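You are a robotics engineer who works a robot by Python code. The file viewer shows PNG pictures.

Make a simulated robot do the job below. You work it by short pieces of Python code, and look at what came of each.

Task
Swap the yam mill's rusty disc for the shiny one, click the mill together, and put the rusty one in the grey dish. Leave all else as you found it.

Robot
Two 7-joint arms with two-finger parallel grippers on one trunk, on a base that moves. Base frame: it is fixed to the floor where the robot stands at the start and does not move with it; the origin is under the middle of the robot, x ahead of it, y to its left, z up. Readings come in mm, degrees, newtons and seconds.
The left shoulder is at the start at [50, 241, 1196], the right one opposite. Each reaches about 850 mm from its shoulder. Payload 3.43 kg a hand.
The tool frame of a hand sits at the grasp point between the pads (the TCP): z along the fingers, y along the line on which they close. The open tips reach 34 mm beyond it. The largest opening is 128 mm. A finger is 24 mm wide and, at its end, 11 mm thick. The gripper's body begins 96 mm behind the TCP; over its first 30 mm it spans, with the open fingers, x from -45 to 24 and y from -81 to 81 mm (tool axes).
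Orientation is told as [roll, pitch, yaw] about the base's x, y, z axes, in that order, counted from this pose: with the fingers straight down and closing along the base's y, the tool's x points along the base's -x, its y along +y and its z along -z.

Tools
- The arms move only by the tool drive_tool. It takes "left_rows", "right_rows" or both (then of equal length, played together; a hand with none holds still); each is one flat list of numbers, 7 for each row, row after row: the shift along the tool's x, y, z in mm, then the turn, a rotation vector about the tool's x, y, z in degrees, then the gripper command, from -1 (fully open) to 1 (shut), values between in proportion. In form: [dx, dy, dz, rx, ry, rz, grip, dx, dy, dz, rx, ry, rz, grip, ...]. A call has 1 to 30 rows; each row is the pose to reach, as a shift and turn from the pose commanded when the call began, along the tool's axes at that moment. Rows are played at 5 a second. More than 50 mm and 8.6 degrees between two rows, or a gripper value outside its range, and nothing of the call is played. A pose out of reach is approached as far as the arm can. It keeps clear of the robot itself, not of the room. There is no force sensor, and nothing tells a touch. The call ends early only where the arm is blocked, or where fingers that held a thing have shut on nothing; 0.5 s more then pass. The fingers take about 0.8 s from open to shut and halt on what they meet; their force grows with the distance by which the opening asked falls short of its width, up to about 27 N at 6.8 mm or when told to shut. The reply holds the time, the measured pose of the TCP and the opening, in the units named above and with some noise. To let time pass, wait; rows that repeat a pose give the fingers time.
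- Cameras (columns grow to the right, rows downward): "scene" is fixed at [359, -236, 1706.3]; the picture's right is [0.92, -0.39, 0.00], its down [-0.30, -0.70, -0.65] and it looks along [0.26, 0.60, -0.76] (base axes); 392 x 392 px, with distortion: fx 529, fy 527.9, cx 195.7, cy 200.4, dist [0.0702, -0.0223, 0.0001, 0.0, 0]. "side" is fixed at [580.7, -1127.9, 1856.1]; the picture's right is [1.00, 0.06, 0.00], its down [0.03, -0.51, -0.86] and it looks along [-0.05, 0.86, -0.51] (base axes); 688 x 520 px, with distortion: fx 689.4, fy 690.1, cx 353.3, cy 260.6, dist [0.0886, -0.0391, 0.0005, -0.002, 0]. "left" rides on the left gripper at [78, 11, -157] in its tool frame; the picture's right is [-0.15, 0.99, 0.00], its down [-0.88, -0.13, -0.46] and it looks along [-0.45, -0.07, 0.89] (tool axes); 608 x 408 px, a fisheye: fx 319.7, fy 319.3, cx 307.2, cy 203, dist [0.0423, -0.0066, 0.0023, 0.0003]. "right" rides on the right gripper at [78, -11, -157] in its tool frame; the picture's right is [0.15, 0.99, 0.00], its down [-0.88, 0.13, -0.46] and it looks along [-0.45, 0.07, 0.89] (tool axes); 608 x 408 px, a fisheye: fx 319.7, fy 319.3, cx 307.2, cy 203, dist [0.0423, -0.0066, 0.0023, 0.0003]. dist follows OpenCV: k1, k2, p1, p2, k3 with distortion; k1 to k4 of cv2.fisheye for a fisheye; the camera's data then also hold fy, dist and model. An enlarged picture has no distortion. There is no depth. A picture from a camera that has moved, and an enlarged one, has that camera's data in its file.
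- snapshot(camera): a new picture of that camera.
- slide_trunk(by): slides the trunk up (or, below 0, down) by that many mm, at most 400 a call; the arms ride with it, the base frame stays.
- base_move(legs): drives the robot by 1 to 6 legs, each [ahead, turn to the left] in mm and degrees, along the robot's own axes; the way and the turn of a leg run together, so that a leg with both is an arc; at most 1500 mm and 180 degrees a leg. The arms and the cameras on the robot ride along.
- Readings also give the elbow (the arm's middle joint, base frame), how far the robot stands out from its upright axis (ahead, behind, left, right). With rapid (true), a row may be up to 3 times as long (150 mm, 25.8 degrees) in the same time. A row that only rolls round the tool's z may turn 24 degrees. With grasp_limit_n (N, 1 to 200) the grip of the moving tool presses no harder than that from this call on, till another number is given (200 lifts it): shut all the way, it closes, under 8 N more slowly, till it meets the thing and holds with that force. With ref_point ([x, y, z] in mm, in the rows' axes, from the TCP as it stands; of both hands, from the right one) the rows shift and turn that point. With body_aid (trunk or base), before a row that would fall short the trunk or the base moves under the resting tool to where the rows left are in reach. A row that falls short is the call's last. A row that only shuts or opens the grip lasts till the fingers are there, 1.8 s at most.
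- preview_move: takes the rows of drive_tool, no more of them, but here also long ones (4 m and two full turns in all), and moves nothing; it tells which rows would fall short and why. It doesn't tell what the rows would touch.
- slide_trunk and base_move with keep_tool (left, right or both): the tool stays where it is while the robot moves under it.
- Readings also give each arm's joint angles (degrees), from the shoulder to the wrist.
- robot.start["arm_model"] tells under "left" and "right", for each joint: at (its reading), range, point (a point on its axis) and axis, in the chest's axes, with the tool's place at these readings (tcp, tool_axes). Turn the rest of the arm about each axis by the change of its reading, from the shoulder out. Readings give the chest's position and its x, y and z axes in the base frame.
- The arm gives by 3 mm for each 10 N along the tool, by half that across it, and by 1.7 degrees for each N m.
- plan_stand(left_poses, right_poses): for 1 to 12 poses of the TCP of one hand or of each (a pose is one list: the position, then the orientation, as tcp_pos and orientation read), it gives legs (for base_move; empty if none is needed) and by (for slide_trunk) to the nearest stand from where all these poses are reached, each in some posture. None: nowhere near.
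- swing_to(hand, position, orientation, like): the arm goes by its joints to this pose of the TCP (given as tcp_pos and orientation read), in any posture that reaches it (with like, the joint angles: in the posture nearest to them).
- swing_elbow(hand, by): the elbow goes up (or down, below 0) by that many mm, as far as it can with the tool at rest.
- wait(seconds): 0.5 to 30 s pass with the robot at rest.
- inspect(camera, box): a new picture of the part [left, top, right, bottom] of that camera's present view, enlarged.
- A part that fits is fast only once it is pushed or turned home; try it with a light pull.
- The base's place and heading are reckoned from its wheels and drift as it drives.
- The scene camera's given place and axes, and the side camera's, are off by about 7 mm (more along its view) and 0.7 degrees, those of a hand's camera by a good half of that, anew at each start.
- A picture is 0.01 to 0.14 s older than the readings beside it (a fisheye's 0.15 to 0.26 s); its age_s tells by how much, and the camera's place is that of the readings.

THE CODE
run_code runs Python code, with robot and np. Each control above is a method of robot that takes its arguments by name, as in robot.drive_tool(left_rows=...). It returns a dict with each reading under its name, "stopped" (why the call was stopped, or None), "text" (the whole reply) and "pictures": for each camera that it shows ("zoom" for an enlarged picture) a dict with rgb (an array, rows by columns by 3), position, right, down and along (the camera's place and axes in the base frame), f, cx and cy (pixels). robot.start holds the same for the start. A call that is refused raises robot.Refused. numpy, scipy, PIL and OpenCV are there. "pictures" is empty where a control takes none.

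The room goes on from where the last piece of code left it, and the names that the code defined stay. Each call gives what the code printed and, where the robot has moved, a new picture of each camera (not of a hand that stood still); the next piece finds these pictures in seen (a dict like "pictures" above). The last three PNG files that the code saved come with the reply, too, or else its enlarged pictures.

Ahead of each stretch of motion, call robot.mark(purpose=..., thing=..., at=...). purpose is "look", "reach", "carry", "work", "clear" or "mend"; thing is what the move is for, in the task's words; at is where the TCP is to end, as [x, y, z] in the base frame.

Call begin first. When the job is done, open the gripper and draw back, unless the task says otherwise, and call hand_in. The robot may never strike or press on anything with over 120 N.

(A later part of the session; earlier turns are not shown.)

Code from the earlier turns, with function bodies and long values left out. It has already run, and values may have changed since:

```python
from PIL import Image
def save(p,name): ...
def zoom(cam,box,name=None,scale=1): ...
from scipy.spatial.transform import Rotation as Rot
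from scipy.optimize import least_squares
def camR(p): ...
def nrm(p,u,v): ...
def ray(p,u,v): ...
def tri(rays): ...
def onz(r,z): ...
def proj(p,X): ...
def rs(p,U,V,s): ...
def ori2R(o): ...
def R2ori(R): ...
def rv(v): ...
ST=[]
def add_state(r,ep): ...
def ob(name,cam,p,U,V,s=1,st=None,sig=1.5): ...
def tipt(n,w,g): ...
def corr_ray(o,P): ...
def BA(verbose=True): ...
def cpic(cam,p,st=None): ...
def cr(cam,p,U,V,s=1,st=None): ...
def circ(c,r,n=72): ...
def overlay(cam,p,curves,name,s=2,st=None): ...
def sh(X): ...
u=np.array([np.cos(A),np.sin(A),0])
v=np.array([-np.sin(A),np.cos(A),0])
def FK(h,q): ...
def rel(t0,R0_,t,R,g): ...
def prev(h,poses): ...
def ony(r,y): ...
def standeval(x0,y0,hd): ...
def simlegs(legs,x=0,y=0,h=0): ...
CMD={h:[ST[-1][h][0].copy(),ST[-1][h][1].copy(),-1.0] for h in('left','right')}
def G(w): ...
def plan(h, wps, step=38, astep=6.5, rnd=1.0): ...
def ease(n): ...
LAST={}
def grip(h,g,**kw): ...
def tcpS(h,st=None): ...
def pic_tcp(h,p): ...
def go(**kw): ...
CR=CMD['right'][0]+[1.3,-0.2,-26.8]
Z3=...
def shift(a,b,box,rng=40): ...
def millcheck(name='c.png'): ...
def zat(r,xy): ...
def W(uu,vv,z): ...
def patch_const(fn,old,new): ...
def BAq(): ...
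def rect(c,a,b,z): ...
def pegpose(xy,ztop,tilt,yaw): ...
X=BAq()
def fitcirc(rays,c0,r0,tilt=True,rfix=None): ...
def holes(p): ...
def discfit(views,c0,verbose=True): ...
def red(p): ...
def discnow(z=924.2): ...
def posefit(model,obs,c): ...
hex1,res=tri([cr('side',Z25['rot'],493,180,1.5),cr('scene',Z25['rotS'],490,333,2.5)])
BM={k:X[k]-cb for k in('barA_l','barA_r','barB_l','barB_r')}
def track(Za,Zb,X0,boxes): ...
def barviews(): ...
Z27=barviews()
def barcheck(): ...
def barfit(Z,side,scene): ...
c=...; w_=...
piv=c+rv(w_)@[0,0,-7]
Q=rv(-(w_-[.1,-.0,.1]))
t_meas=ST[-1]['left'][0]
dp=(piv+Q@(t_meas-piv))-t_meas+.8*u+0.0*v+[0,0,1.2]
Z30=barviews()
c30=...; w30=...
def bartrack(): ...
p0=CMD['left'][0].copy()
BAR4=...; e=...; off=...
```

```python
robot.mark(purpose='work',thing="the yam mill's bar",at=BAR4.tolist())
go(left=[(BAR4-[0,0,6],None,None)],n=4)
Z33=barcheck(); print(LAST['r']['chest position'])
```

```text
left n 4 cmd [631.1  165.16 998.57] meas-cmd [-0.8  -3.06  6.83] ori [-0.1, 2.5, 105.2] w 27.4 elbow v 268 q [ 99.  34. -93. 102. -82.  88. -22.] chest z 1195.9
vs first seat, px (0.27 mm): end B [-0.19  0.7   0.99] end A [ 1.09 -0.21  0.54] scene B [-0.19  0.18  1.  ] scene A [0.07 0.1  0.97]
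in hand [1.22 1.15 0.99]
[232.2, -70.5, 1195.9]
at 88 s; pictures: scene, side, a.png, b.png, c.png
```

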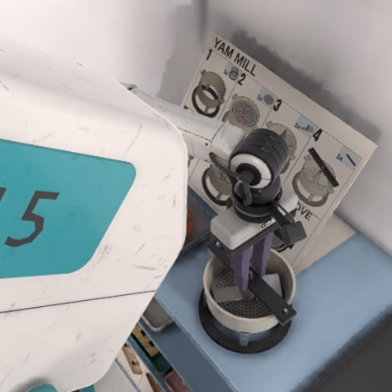

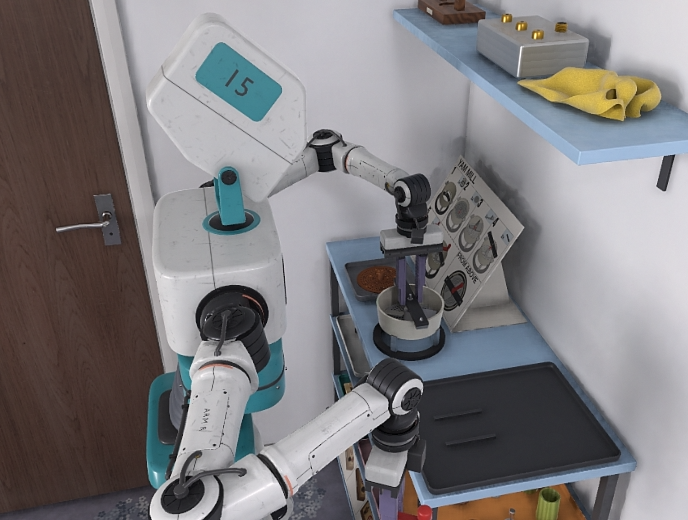

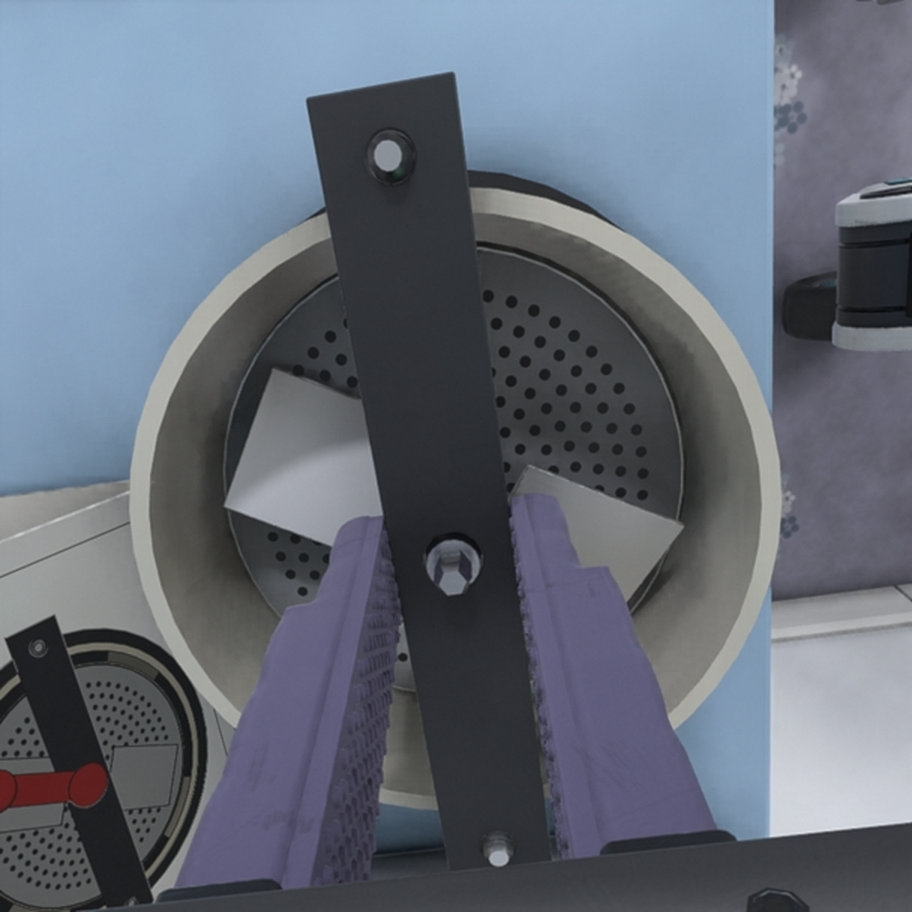

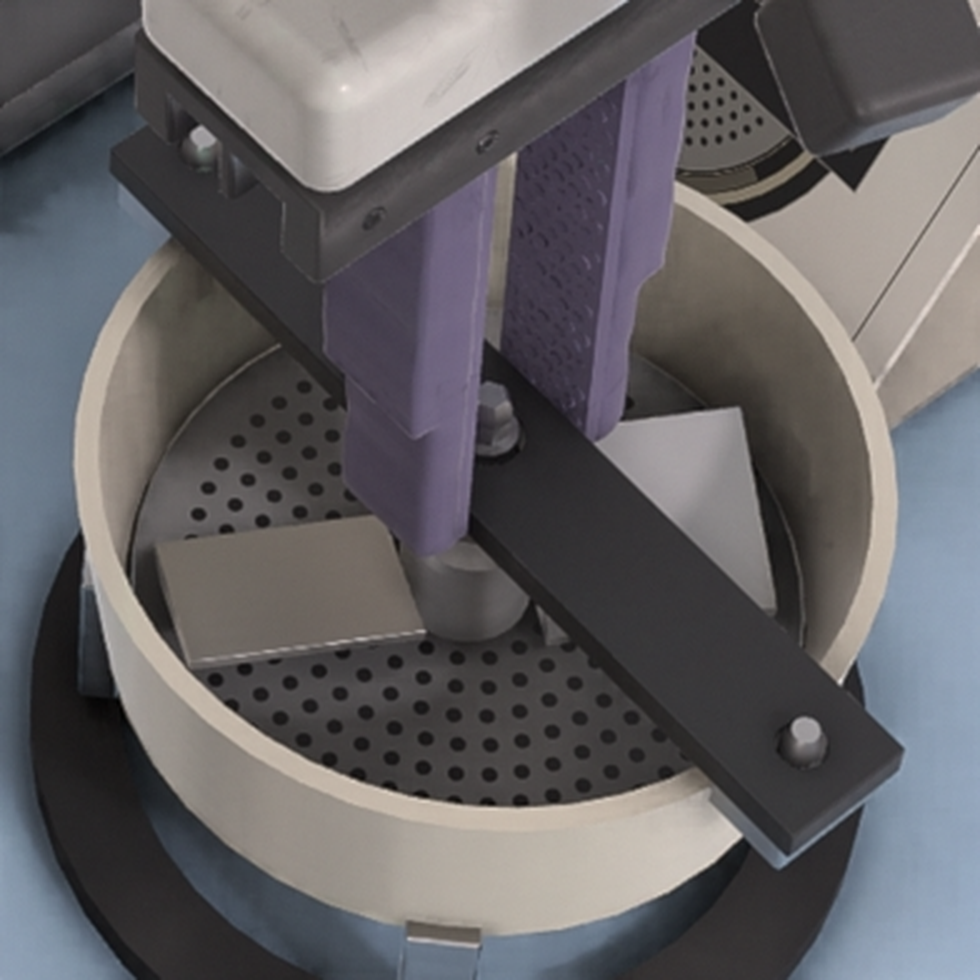

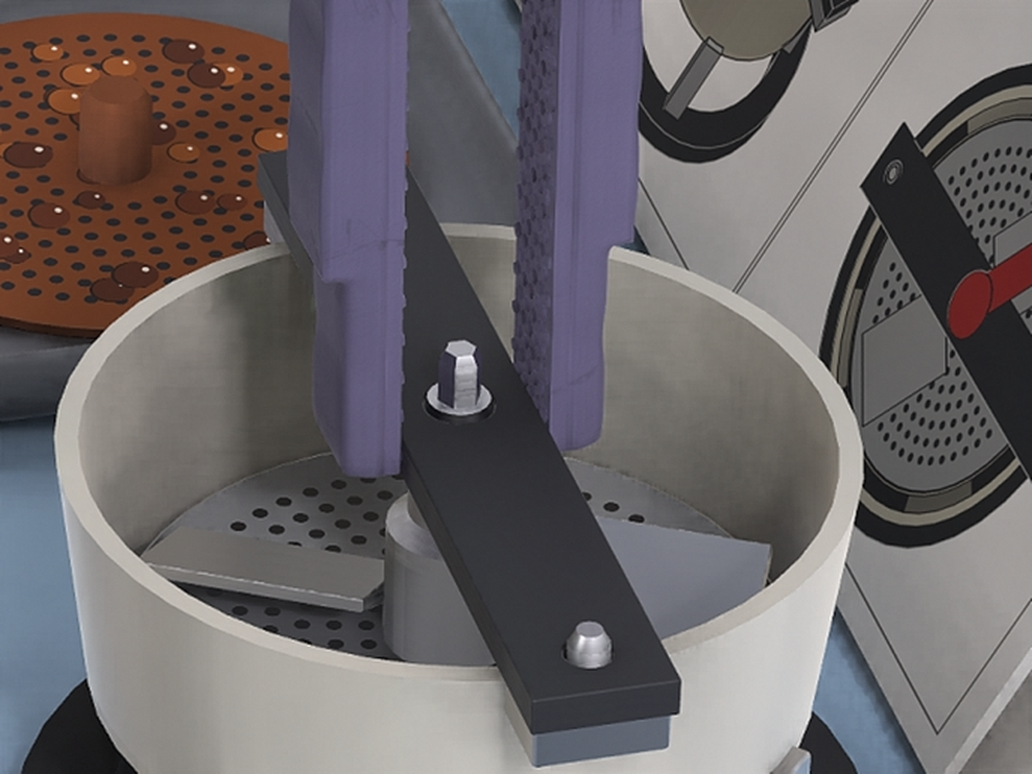

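```python
robot.mark(purpose='work',thing="the yam mill's bar",at=BAR4.tolist())
BAR5=np.array([BAR4[0]-.1,BAR4[1]-.8,1005.5])
go(left=[(BAR5+[0,0,1.3],None,None)],n=6)
Z34=barcheck(); print(LAST['r']['chest position'])
```

```text
left n 6 cmd [ 631.    164.36 1006.8 ] meas-cmd [-0.7  -2.36 -1.4 ] ori [-0.1, 2.5, 105.2] w 27.4 elbow v 267 q [100.  34. -94. 102. -81.  88. -22.] chest z 1196.2
vs first seat, px (0.27 mm): end B [-0.23  0.87  0.99] end A [ 1.13 -0.35  0.55] scene B [-0.2   0.23  1.  ] scene A [0.07 0.07 0.95]
in hand [1.21 1.15 0.99]
[233.1, -69.6, 1196.2]
at 89 s; pictures: scene, side, a.png, b.png, c.png
```

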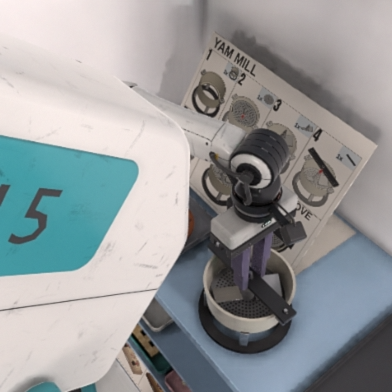

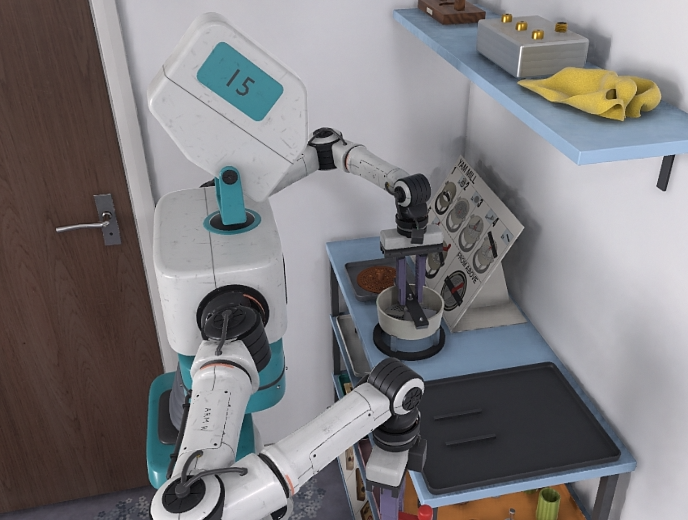

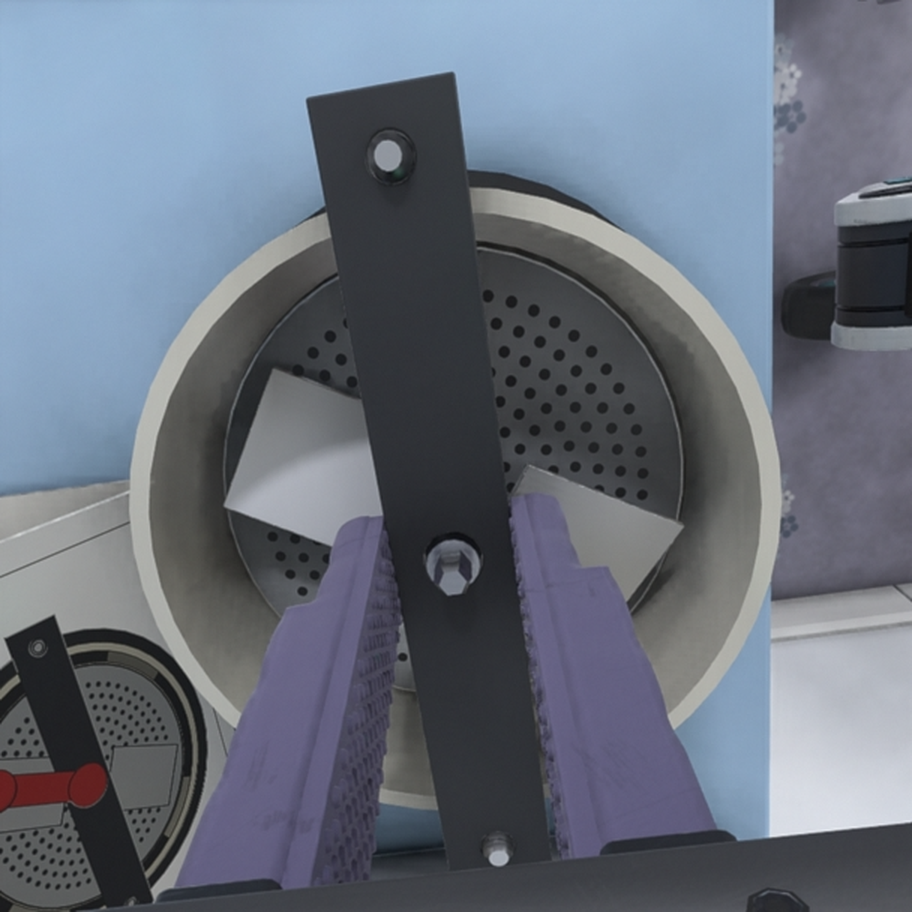

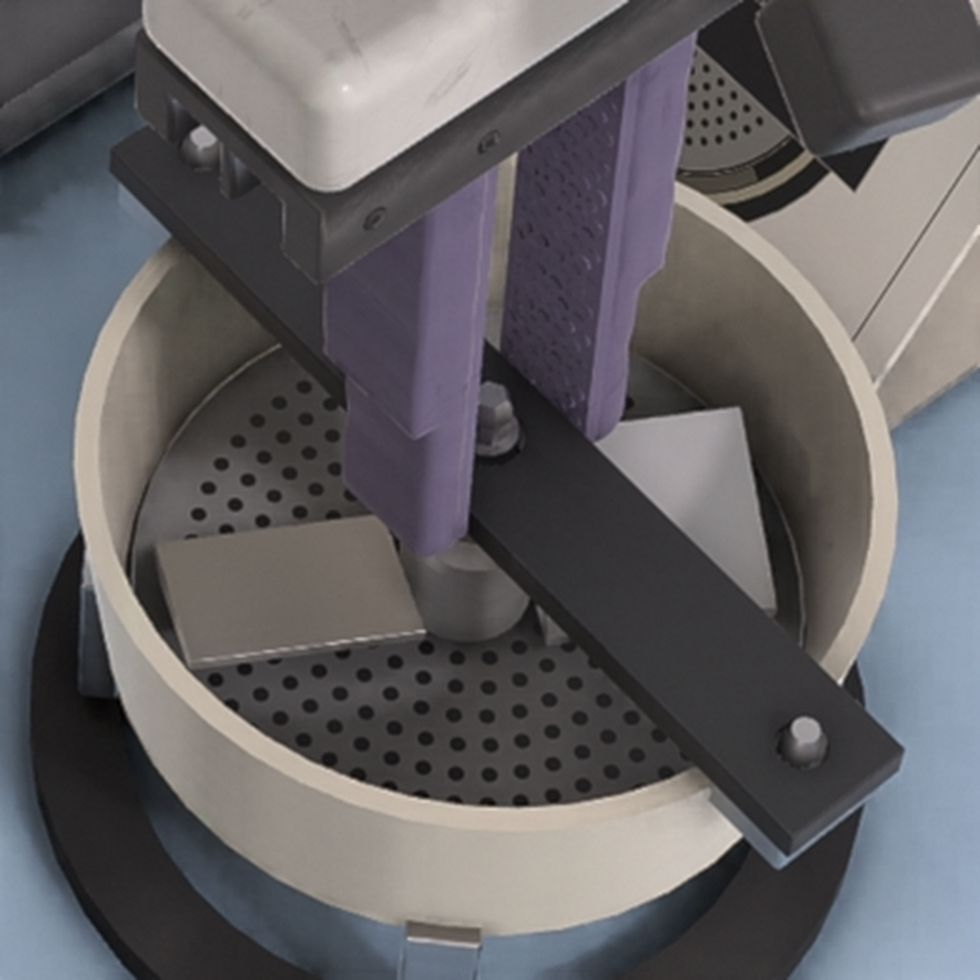

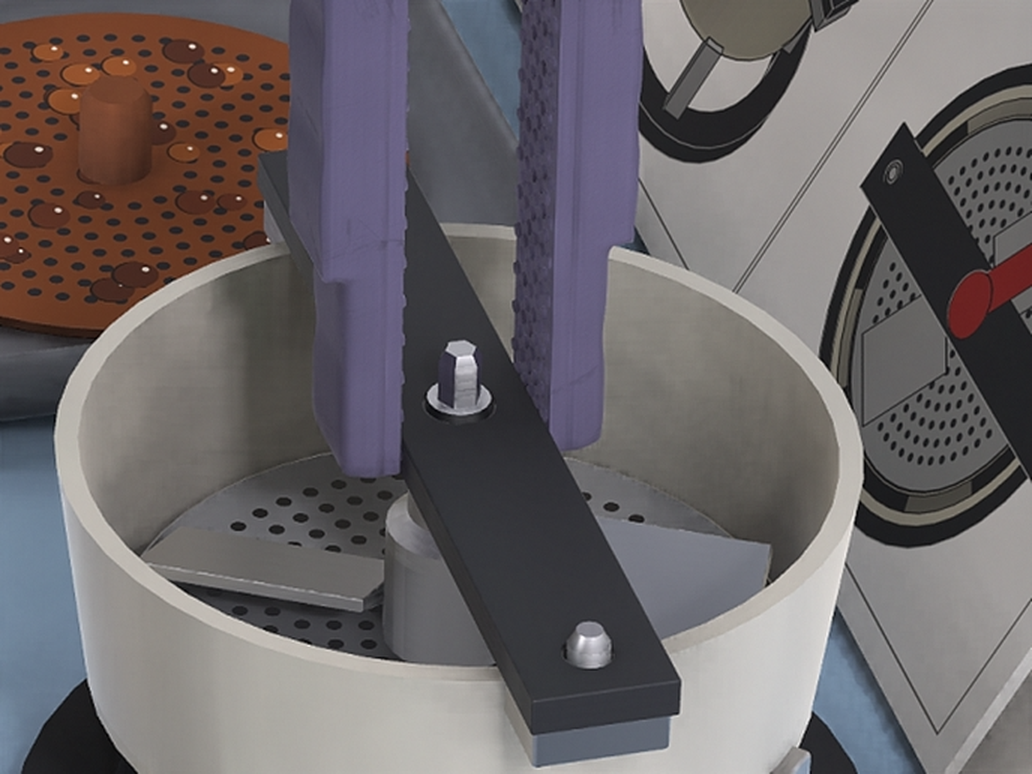

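```python
go(left=[(BAR5+[0,0,2.2],None,None)],n=2)
Z35=barcheck(); print(LAST['r']['chest position'])
q=zoom('right',[190,80,450,290],'a.png',1.5); print('crank in hand',shift(Z3['right'],q,[262,250,332,350],14),shift(Z3['right'],q,[255,440,315,535],14), ST[-1]['right'][0]-CMD['right'][0])
```

```text
left n 2 cmd [ 631.    164.36 1007.7 ] meas-cmd [-0.7  -2.36 -2.3 ] ori [-0.1, 2.5, 105.2] w 27.4 elbow v 267 q [100.  34. -94. 102. -81.  88. -22.] chest z 1196.2
vs first seat, px (0.27 mm): end B [-0.19  0.78  0.99] end A [ 1.09 -0.33  0.54] scene B [-0.19  0.22  1.  ] scene A [0.11 0.05 0.96]
in hand [1.21 1.14 0.99]
[233.1, -69.5, 1196.2]
crank in hand [-0.29  5.33  0.76] [ 0.87 -0.29  0.92] [-1.6  0.8 -0.9]
at 90 s; pictures: scene, side, b.png, c.png, a.png
```

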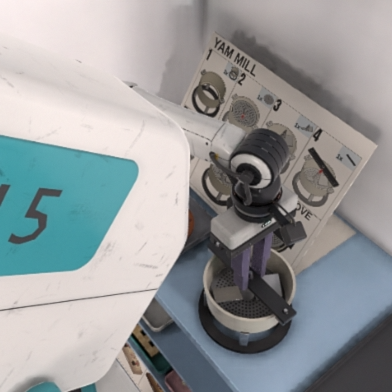

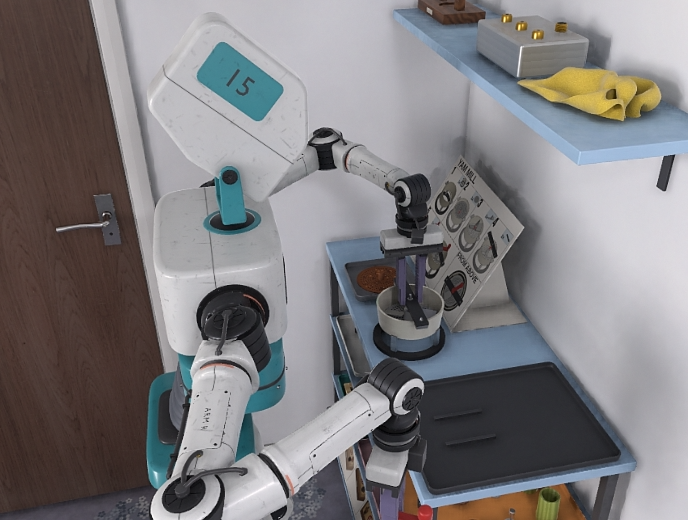

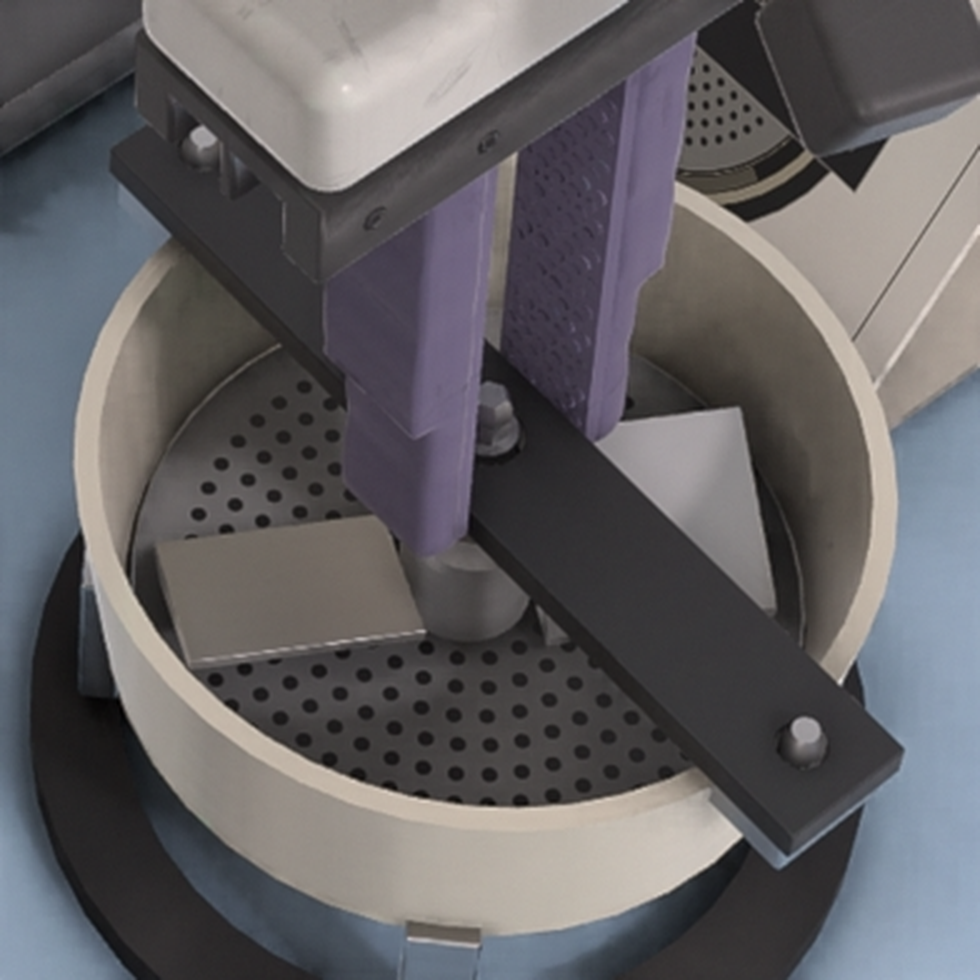

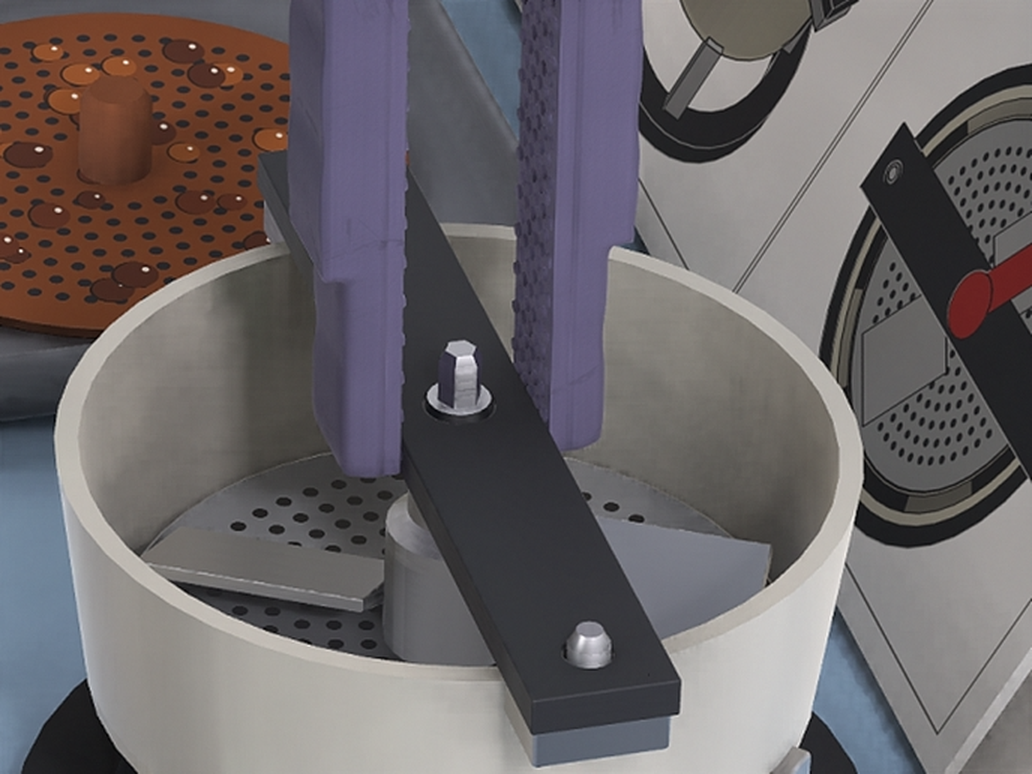

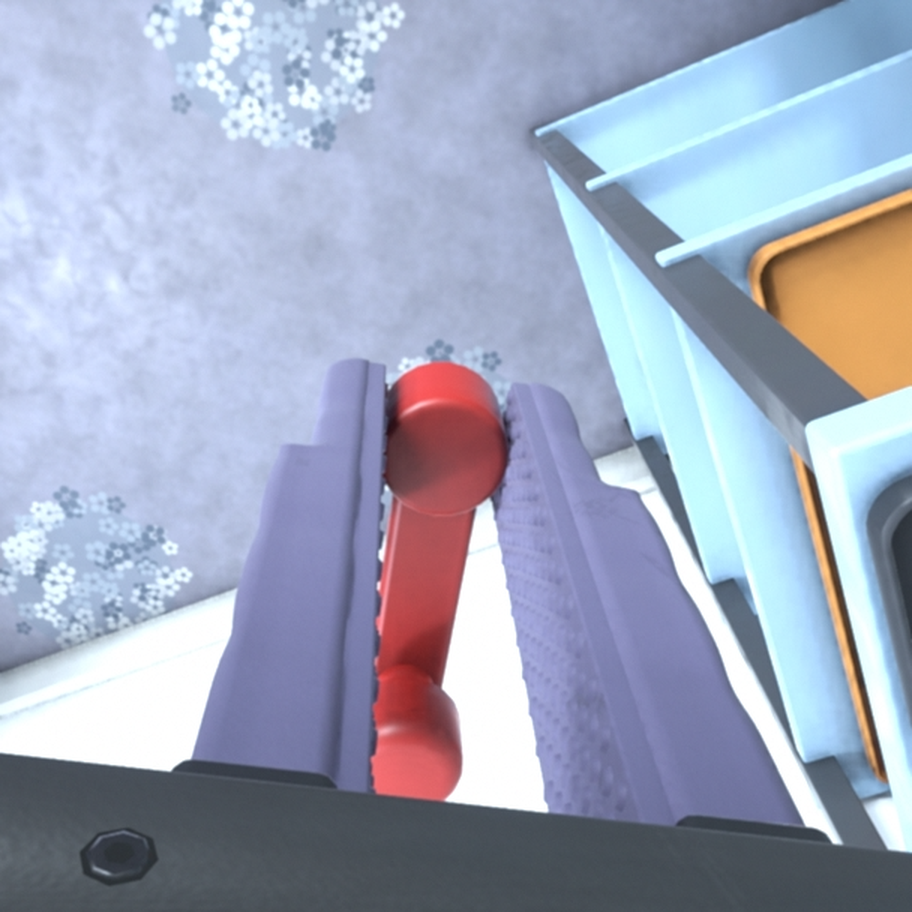

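```python
robot.mark(purpose='clear',thing="the yam mill's bar",at=[470,305,1095])
go(left=[(BAR5,None,G(48))],n=1,quiet=True); print(ST[-1]['left'][2])
CR2=CR+[0,.3,0]
mv=dict(left=[(BAR5+[0,0,45],None,None),([470,305,1095],[0,0,70],G(90))],right=[([650,-120,1058],None,None),(CR2+[0,-25,48],None,None),(CR2+[0,0,40],None,None),(CR2+[0,0,18],None,None)])
if ST[-1]['left'][2]>40 and go(**mv,preview=True,step=42):
    robot.mark(purpose='carry',thing="the yam mill's crank",at=CR2.tolist())
    go(**mv,step=42)
    def crankviews(): return {'right':zoom('right',[190,80,450,290],'a.png',2),'side':zoom('side',[360,275,465,365],'c.png',1.5),'scene':zoom('scene',[185,228,315,358]),'st':len(ST)-1}
    Z36=crankviews(); Image.fromarray(np.hstack([Z3['scene']['rgb'],Z36['scene']['rgb']])).resize((1568,784),Image.LANCZOS).save('b.png')
```

```text
48.4
16 rows: every row is in reach
left n 16 cmd [ 470.  305. 1095.] meas-cmd [ 0.4 -1.4 -1.2] ori [0.1, 0.3, 70.0] w 89.6 elbow v 399 q [108.  71. -81. 126. -70. 107. -68.] chest z 1196.4
right n 16 cmd [ 633.   160.1 1033.2] meas-cmd [ 0.  -1.  -1.2] ori [-0.2, -0.1, -15.1] w 22.8 elbow v -301 q [101.  -9. -91.  65. -79.  92. -74.] chest z 1196.4
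at 94 s; pictures: scene, right, left, side, a.png, c.png, b.png
```

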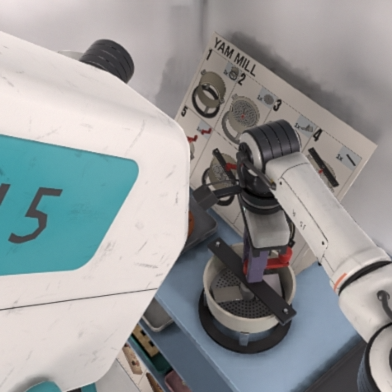

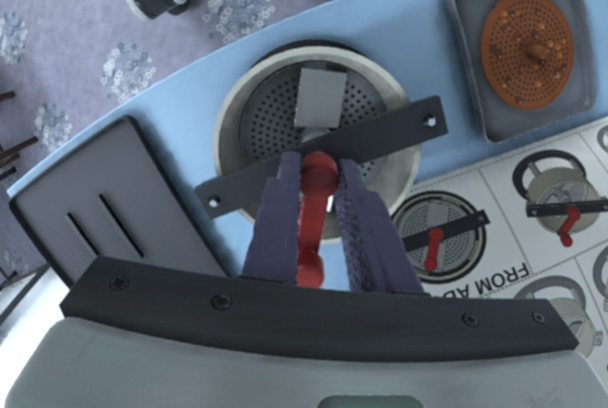

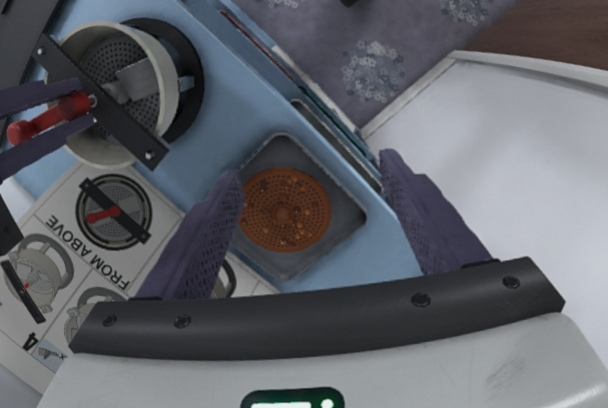

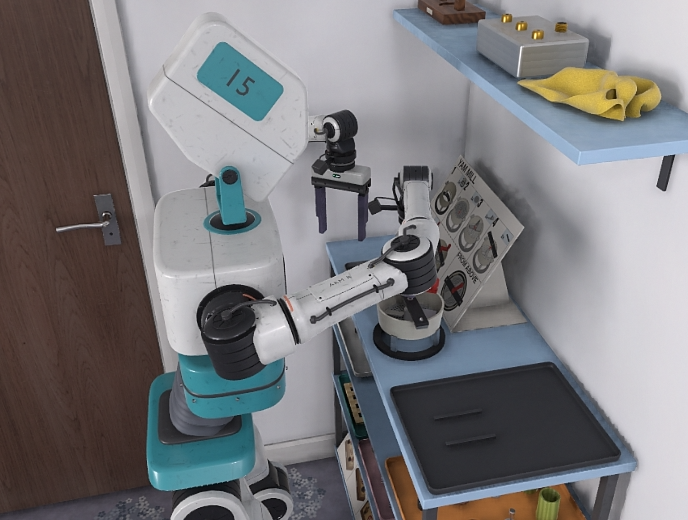

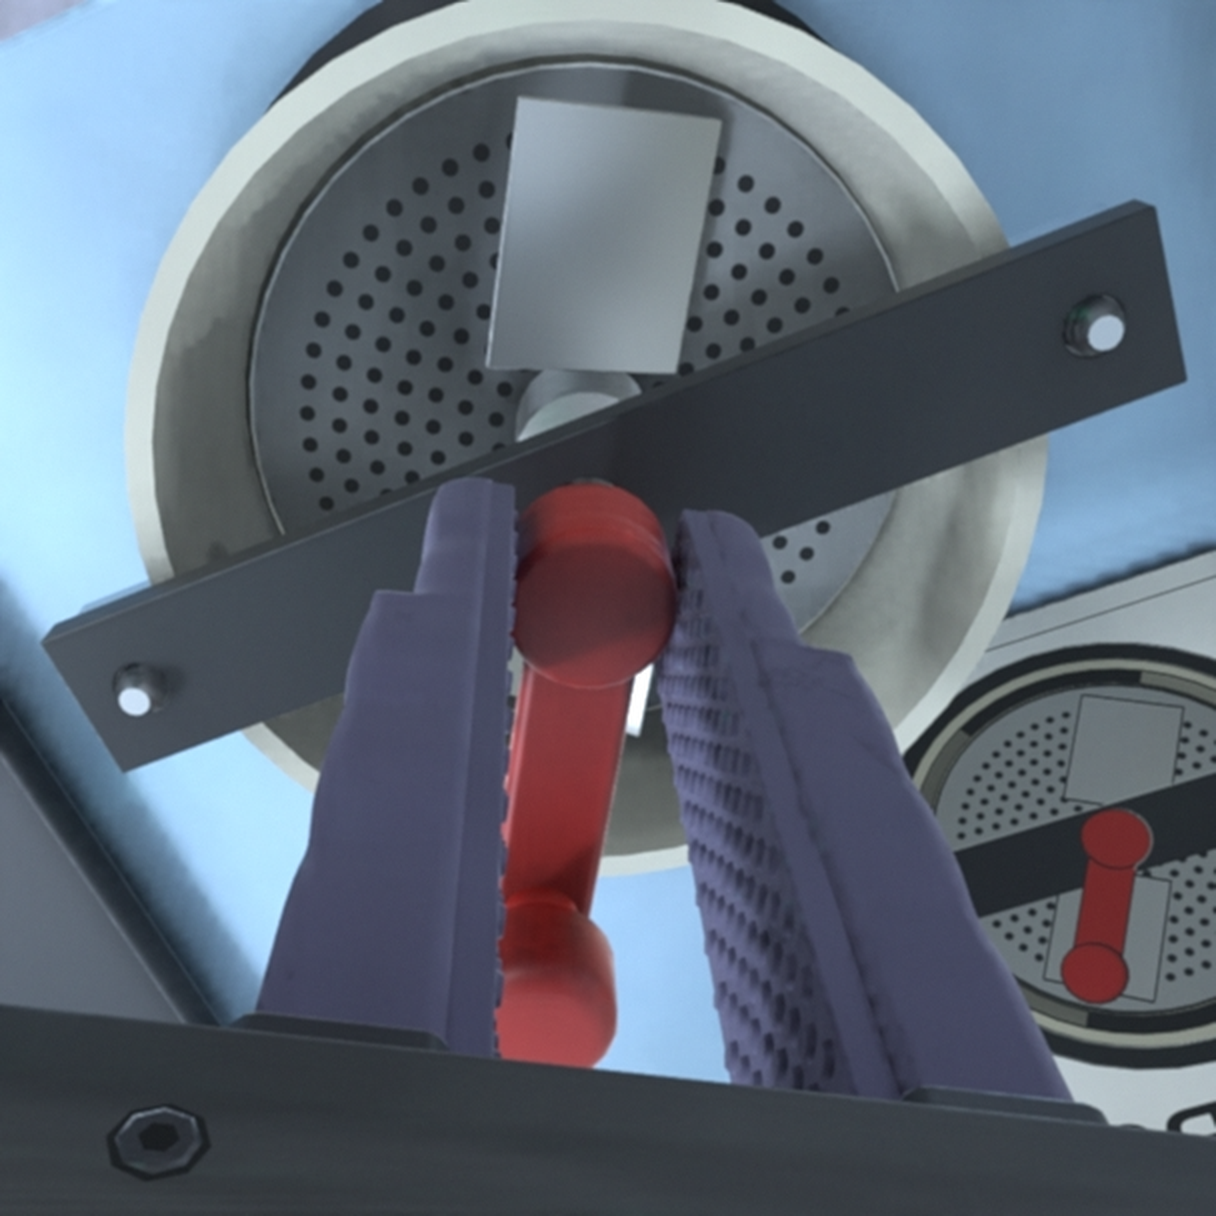

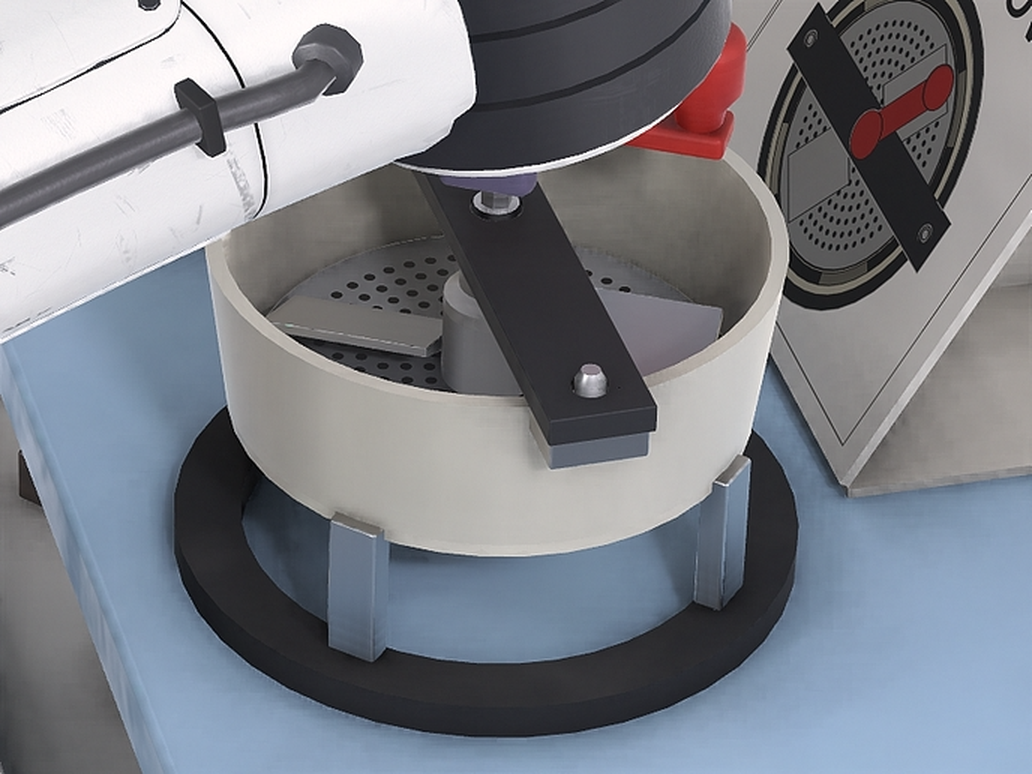

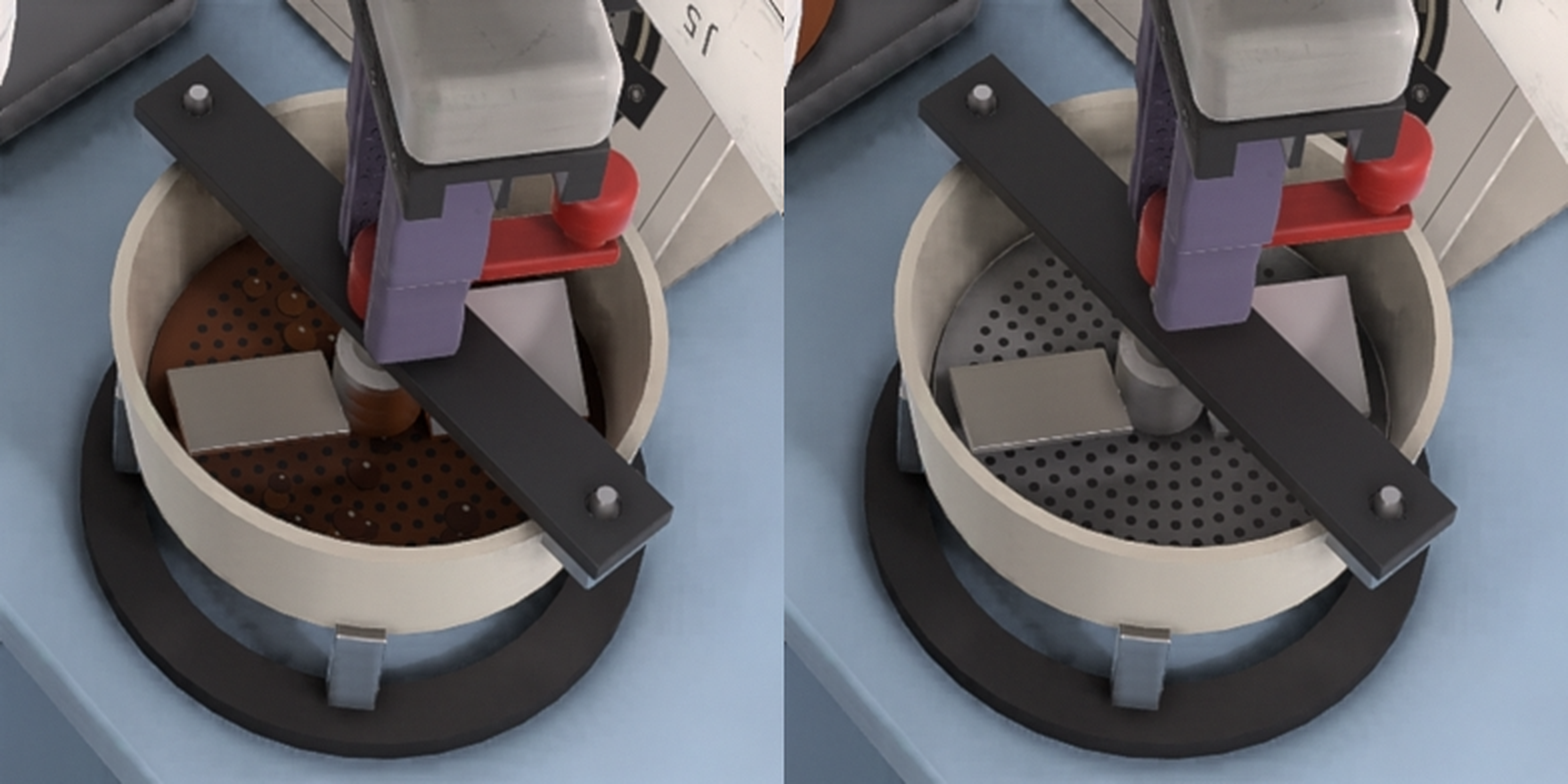

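```python
def chan(p,kind):
    a=p['rgb'].astype(float); q=dict(p)
    if kind=='red': g=np.clip((a[...,0]-(a[...,1]+a[...,2])/2)*3,0,200)
    elif kind=='purple': g=np.clip((a[...,2]-a[...,1]-6)*12,0,200)
    else: g=a.mean(2)
    q['rgb']=np.repeat(g.astype(np.uint8)[...,None],3,2); return q
def disp(Za,Zb,X0,boxes,kind,rng=60,show=True):
    rr=[]
    for cam,box in boxes.items():
        s=shift(chan(Za[cam],kind),chan(Zb[cam],kind),box,rng); qa=cpic(cam,Zb[cam]); rr.append(ray(qa,*(proj(qa,X0)[0]+s[:2])))
        if show: print('  ',cam,s,end='')
    x,e=tri(rr)
    if show: print(' res',e[0].round(2))
    return x-X0
def crankoff(Z):
    d1=disp(Z3,Z,np.array([686,138,994.]),dict(side=[455,118,492,146],scene=[285,118,314,138]),'red')
    d2=disp(Z3,Z,np.array([630,138,981.]),dict(side=[305,157,362,172],scene=[180,165,233,186]),'purple')
    d3=disp(Z3,Z,np.array([614,145,943.]),dict(side=[235,225,290,243],scene=[80,178,140,230]),'grey',10)
    print('arm end',d1,'finger',d2,'rotor',d3); return d1,d2,d3
crankoff(Z36)
def pnp(p,st,pts,s):
    q=cpic('right',p,st); R=camR(q); o=q['position']
    def f(x): return np.concatenate([np.cross(X[k]-o-x[:3],rv(x[3:])@R@nrm(p,(a+.5)/s-.5,(b+.5)/s-.5))/.15 for k,(a,b) in pts.items()]+[x[3:]/[.15,.15,1]])
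    x=least_squares(f,np.zeros(6)).x; return o+x[:3],rv(x[3:])@R
o3,R3=pnp(Z3['right'],Z3['st'],{'pinA':(1154,358),'pinB':(100,752),'barB_r':(92,826)},2)
hub0=np.array([631.3,160.6,979.3]); hubc=R3.T@(hub0-o3)
o4,R4=pnp(Z36['right'],Z36['st'],{'pinA':(1106,332),'pinB':(133,702),'barB_r':(125,772)},2)
print('hand cam: hub bottom',o4+R4@hubc,'turn',np.degrees(Rot.from_matrix(R4@R3.T).as_rotvec()),'hex',hex1)
a=tri([cr('side',Z3['side'],720,213,1.5),cr('scene',Z3['scene'],617,262,2)])[0]; b=tri([cr('side',Z36['side'],723,159,1.5),cr('scene',Z36['scene'],1410-784,227,2)])[0]; print('by hand',b-a)
Z36['left']=zoom('left',[40,65,130,135],'b.png',1.5)
```

```text
side [  1.98 -36.39   0.99]   scene [  4.28 -16.99   1.  ] res 0.07
   side [  0.86 -36.18   1.  ]   scene [  2.87 -16.35   0.99] res 0.04
   side [ 0.27 -1.14  0.9 ]   scene [-0.85 -0.87  0.93] res 0.14
arm end [-0.18 -0.43 17.08] finger [-0.25 -0.55 17.26] rotor [-0.01  0.8  -0.1 ]
hand cam: hub bottom [630.78 160.49 997.4 ] turn [-0.17 -0.02 -0.07] hex [631.21 161.28 989.63]
by hand [ 0.   -0.15 16.86]
at 94 s; pictures: b.png
```

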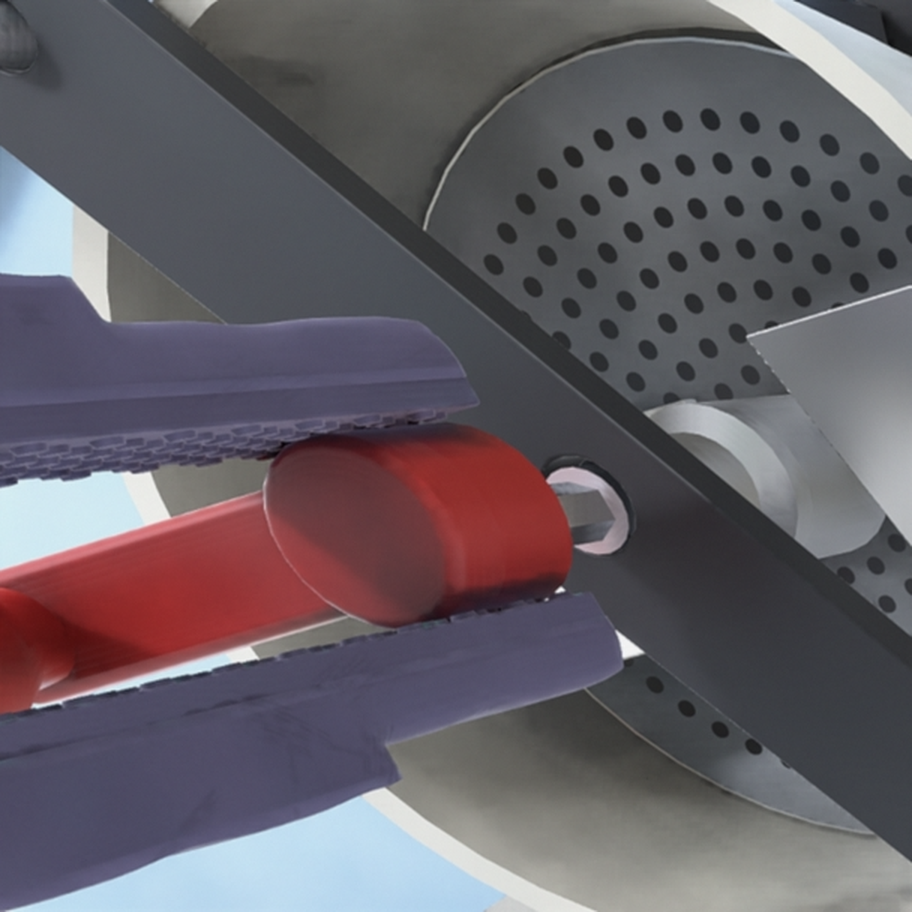

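```python
def croff():
    Z={'side':zoom('side',[360,275,465,365]),'scene':zoom('scene',[185,228,315,358])}
    d1=disp(Z3,Z,np.array([686,138,994.]),dict(side=[455,118,492,146],scene=[285,118,314,138]),'red',show=False)
    d2=disp(Z3,Z,np.array([630,138,981.]),dict(side=[305,157,362,172],scene=[180,165,233,186]),'purple',show=False)
    print('   arm end',d1,'finger',d2); return (d1+2*d2)/3,np.linalg.norm(d1-d2)
tgt=np.array([0,.75]); d,e=croff()
robot.mark(purpose='carry',thing="the yam mill's crank",at=(CMD['right'][0]-d+[0,.75,0]).tolist())
go(right=[(CMD['right'][0]+[*(.8*(tgt-d[:2])),11.5-d[2]],None,None)],n=4)
d,e=croff()
if e<.8 and np.linalg.norm(tgt-d[:2])<2:
    p0=CMD['right'][0]+[*(.7*(tgt-d[:2])),0]
    go(right=[(p0-[0,0,.4],None,None),(p0+[0,0,7.3-d[2]],None,None)],n=4,rnd=.01)
    d,e=croff()
    if e<.8 and d[2]<8.2:
        go(right=[(CMD['right'][0]+[*(.5*(tgt-d[:2])),2-d[2]],None,None)],n=4)
        d,e=croff()
zoom('left',[40,65,130,135],'b.png',1.5); millcheck();
```

```text
arm end [-0.18 -0.42 17.07] finger [-0.24 -0.47 17.19]
right n 4 cmd [ 633.17  161.06 1027.55] meas-cmd [-0.87  0.94 -1.25] ori [-0.2, -0.1, -15.0] w 22.8 elbow v -297 q [100. -10. -91.  65. -80.  92. -75.] chest z 1196.4
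   arm end [ 0.11  2.05 11.81] finger [-0.01  1.73 12.12]
right n 4 cmd [ 633.15  160.3  1022.83] meas-cmd [-0.75  0.2  -0.73] ori [-0.2, -0.1, -15.0] w 22.8 elbow v -301 q [100.  -9. -91.  65. -80.  92. -74.] chest z 1196.4
   arm end [0.16 0.91 7.25] finger [0.06 0.7  7.51]
right n 4 cmd [ 633.11  160.29 1017.41] meas-cmd [-1.41  0.31 -1.21] ori [-0.2, -0.1, -15.0] w 22.8 elbow v -300 q [ 99.  -9. -92.  65. -80.  91. -74.] chest z 1196.4
   arm end [0.27 1.11 1.93] finger [0.16 1.   2.01]
mill shift px (0.35 mm each) [-0.02  0.    1.  ] [-0.01 -0.01  1.  ]
at 98 s; pictures: scene, right, side, b.png, c.png
```

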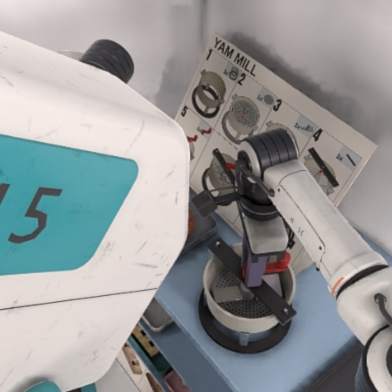

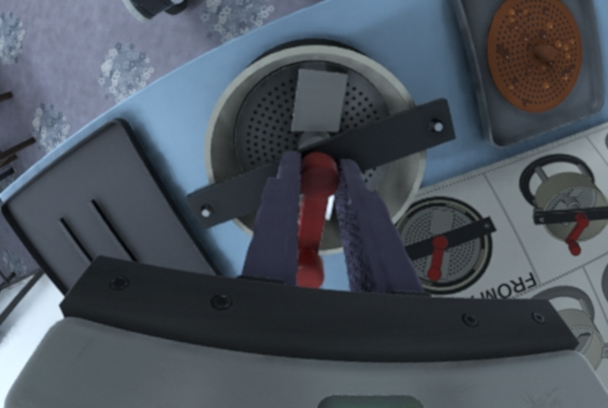

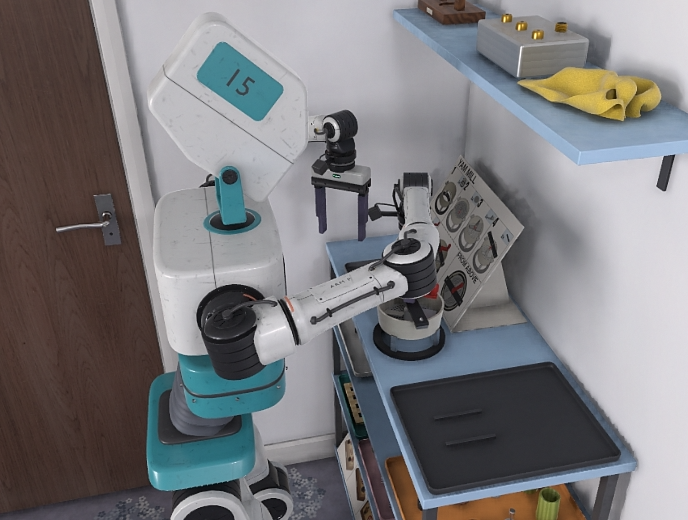

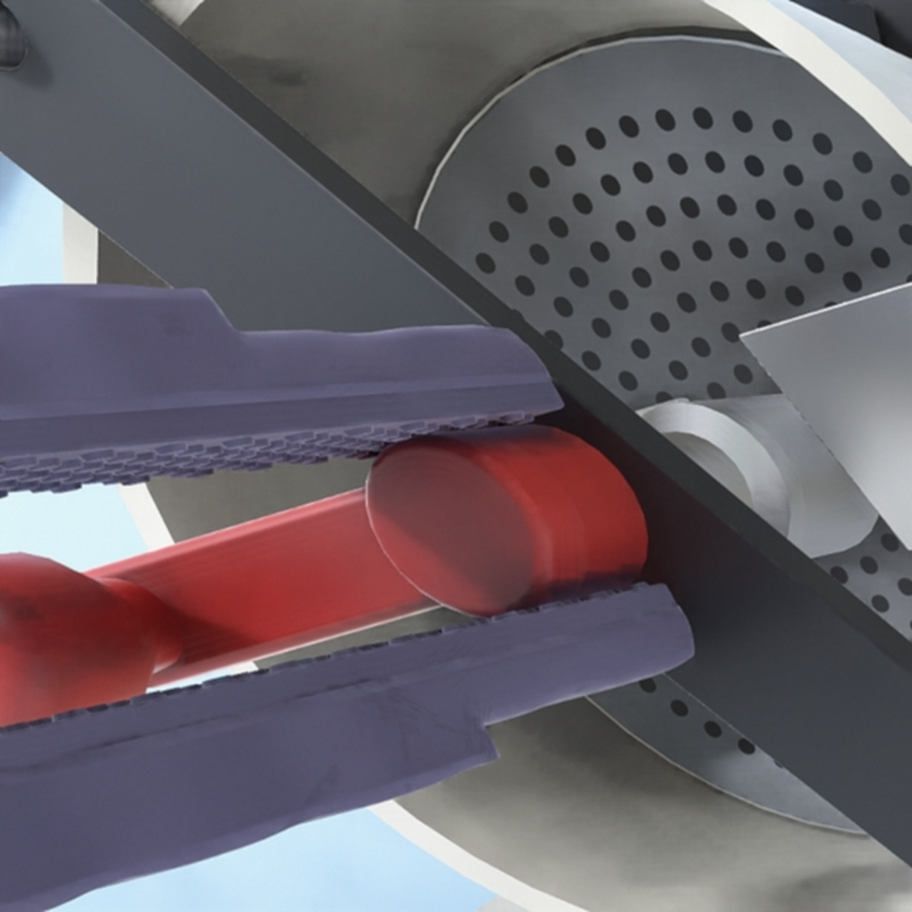

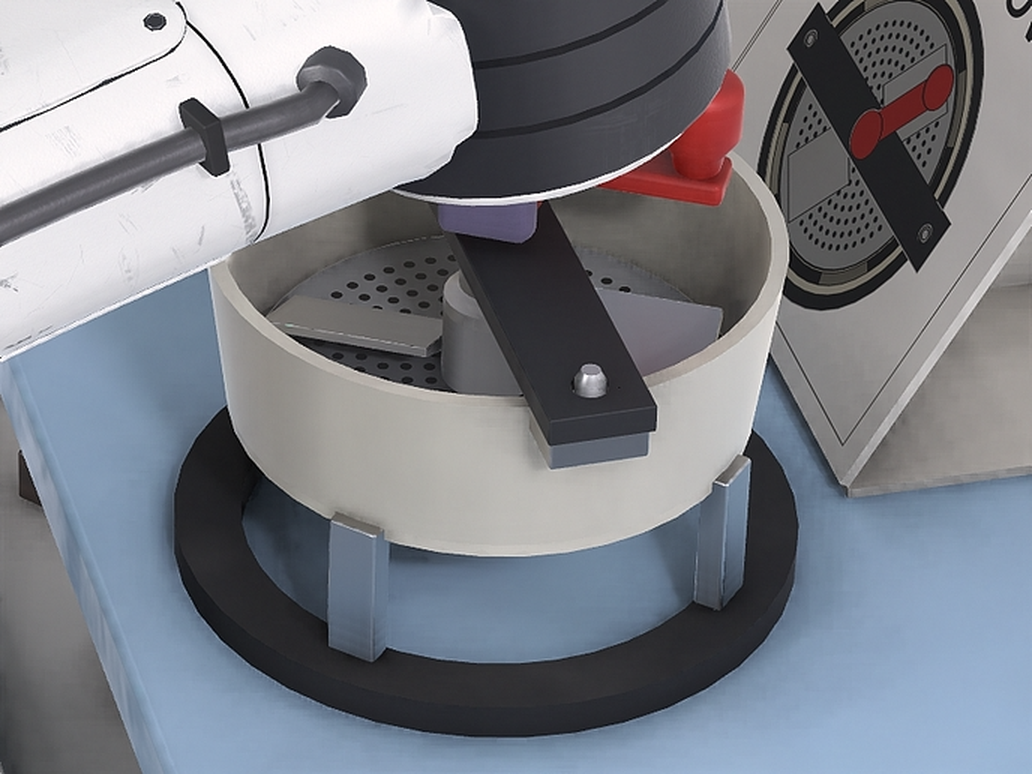

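```python
CR3=CMD['right'][0]+[-.1,-.4,-d[2]]
robot.mark(purpose='work',thing="the yam mill's crank",at=CR3.tolist())
go(right=[(CR3-[0,0,6],None,None)],n=5)
d,e=croff()
def fine(): return {'side':zoom('side',[380,275,445,325],'c.png',1.5),'scene':zoom('scene',[195,228,305,338],'b.png',2.5)}
Z37=fine()
if abs(d[2])<.5:
    go(right=[(CR3+[0,0,2.2],None,None)],n=6)
    d,e=croff(); Z38=fine()
    print('rotor moved',disp(Z37,Z38,np.array([614,145,943.]),dict(side=[170,400,250,432],scene=[55,200,175,272]),'grey',14))
    print('bar moved',disp(Z37,Z38,X['pinB'],dict(side=[405,428,462,478],scene=[305,280,368,345]),'grey',10))
```

```text
right n 5 cmd [ 633.01  159.89 1009.43] meas-cmd [-1.71  0.21  5.77] ori [-0.1, -0.2, -15.1] w 22.8 elbow v -301 q [ 99.  -9. -92.  66. -81.  91. -74.] chest z 1196.7
   arm end [ 0.07  1.09 -0.03] finger [-0.02  1.05 -0.08]
right n 6 cmd [ 633.01  159.89 1017.63] meas-cmd [-0.51  1.21 -0.63] ori [-0.2, -0.1, -15.0] w 22.8 elbow v -300 q [ 99.  -9. -92.  66. -80.  91. -74.] chest z 1195.5
   arm end [0.11 0.27 1.04] finger [-0.01  0.08  1.25]
   side [ 0.15 -2.25  0.97]   scene [0.22 0.14 0.98] res 0.12
rotor moved [-0.1  -0.48  0.88]
   side [ 0. -0.  1.]   scene [ 0.01 -0.    1.  ] res 0.0
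bar moved [ 0. -0.  0.]
at 100 s; pictures: scene, side, c.png, b.png
```

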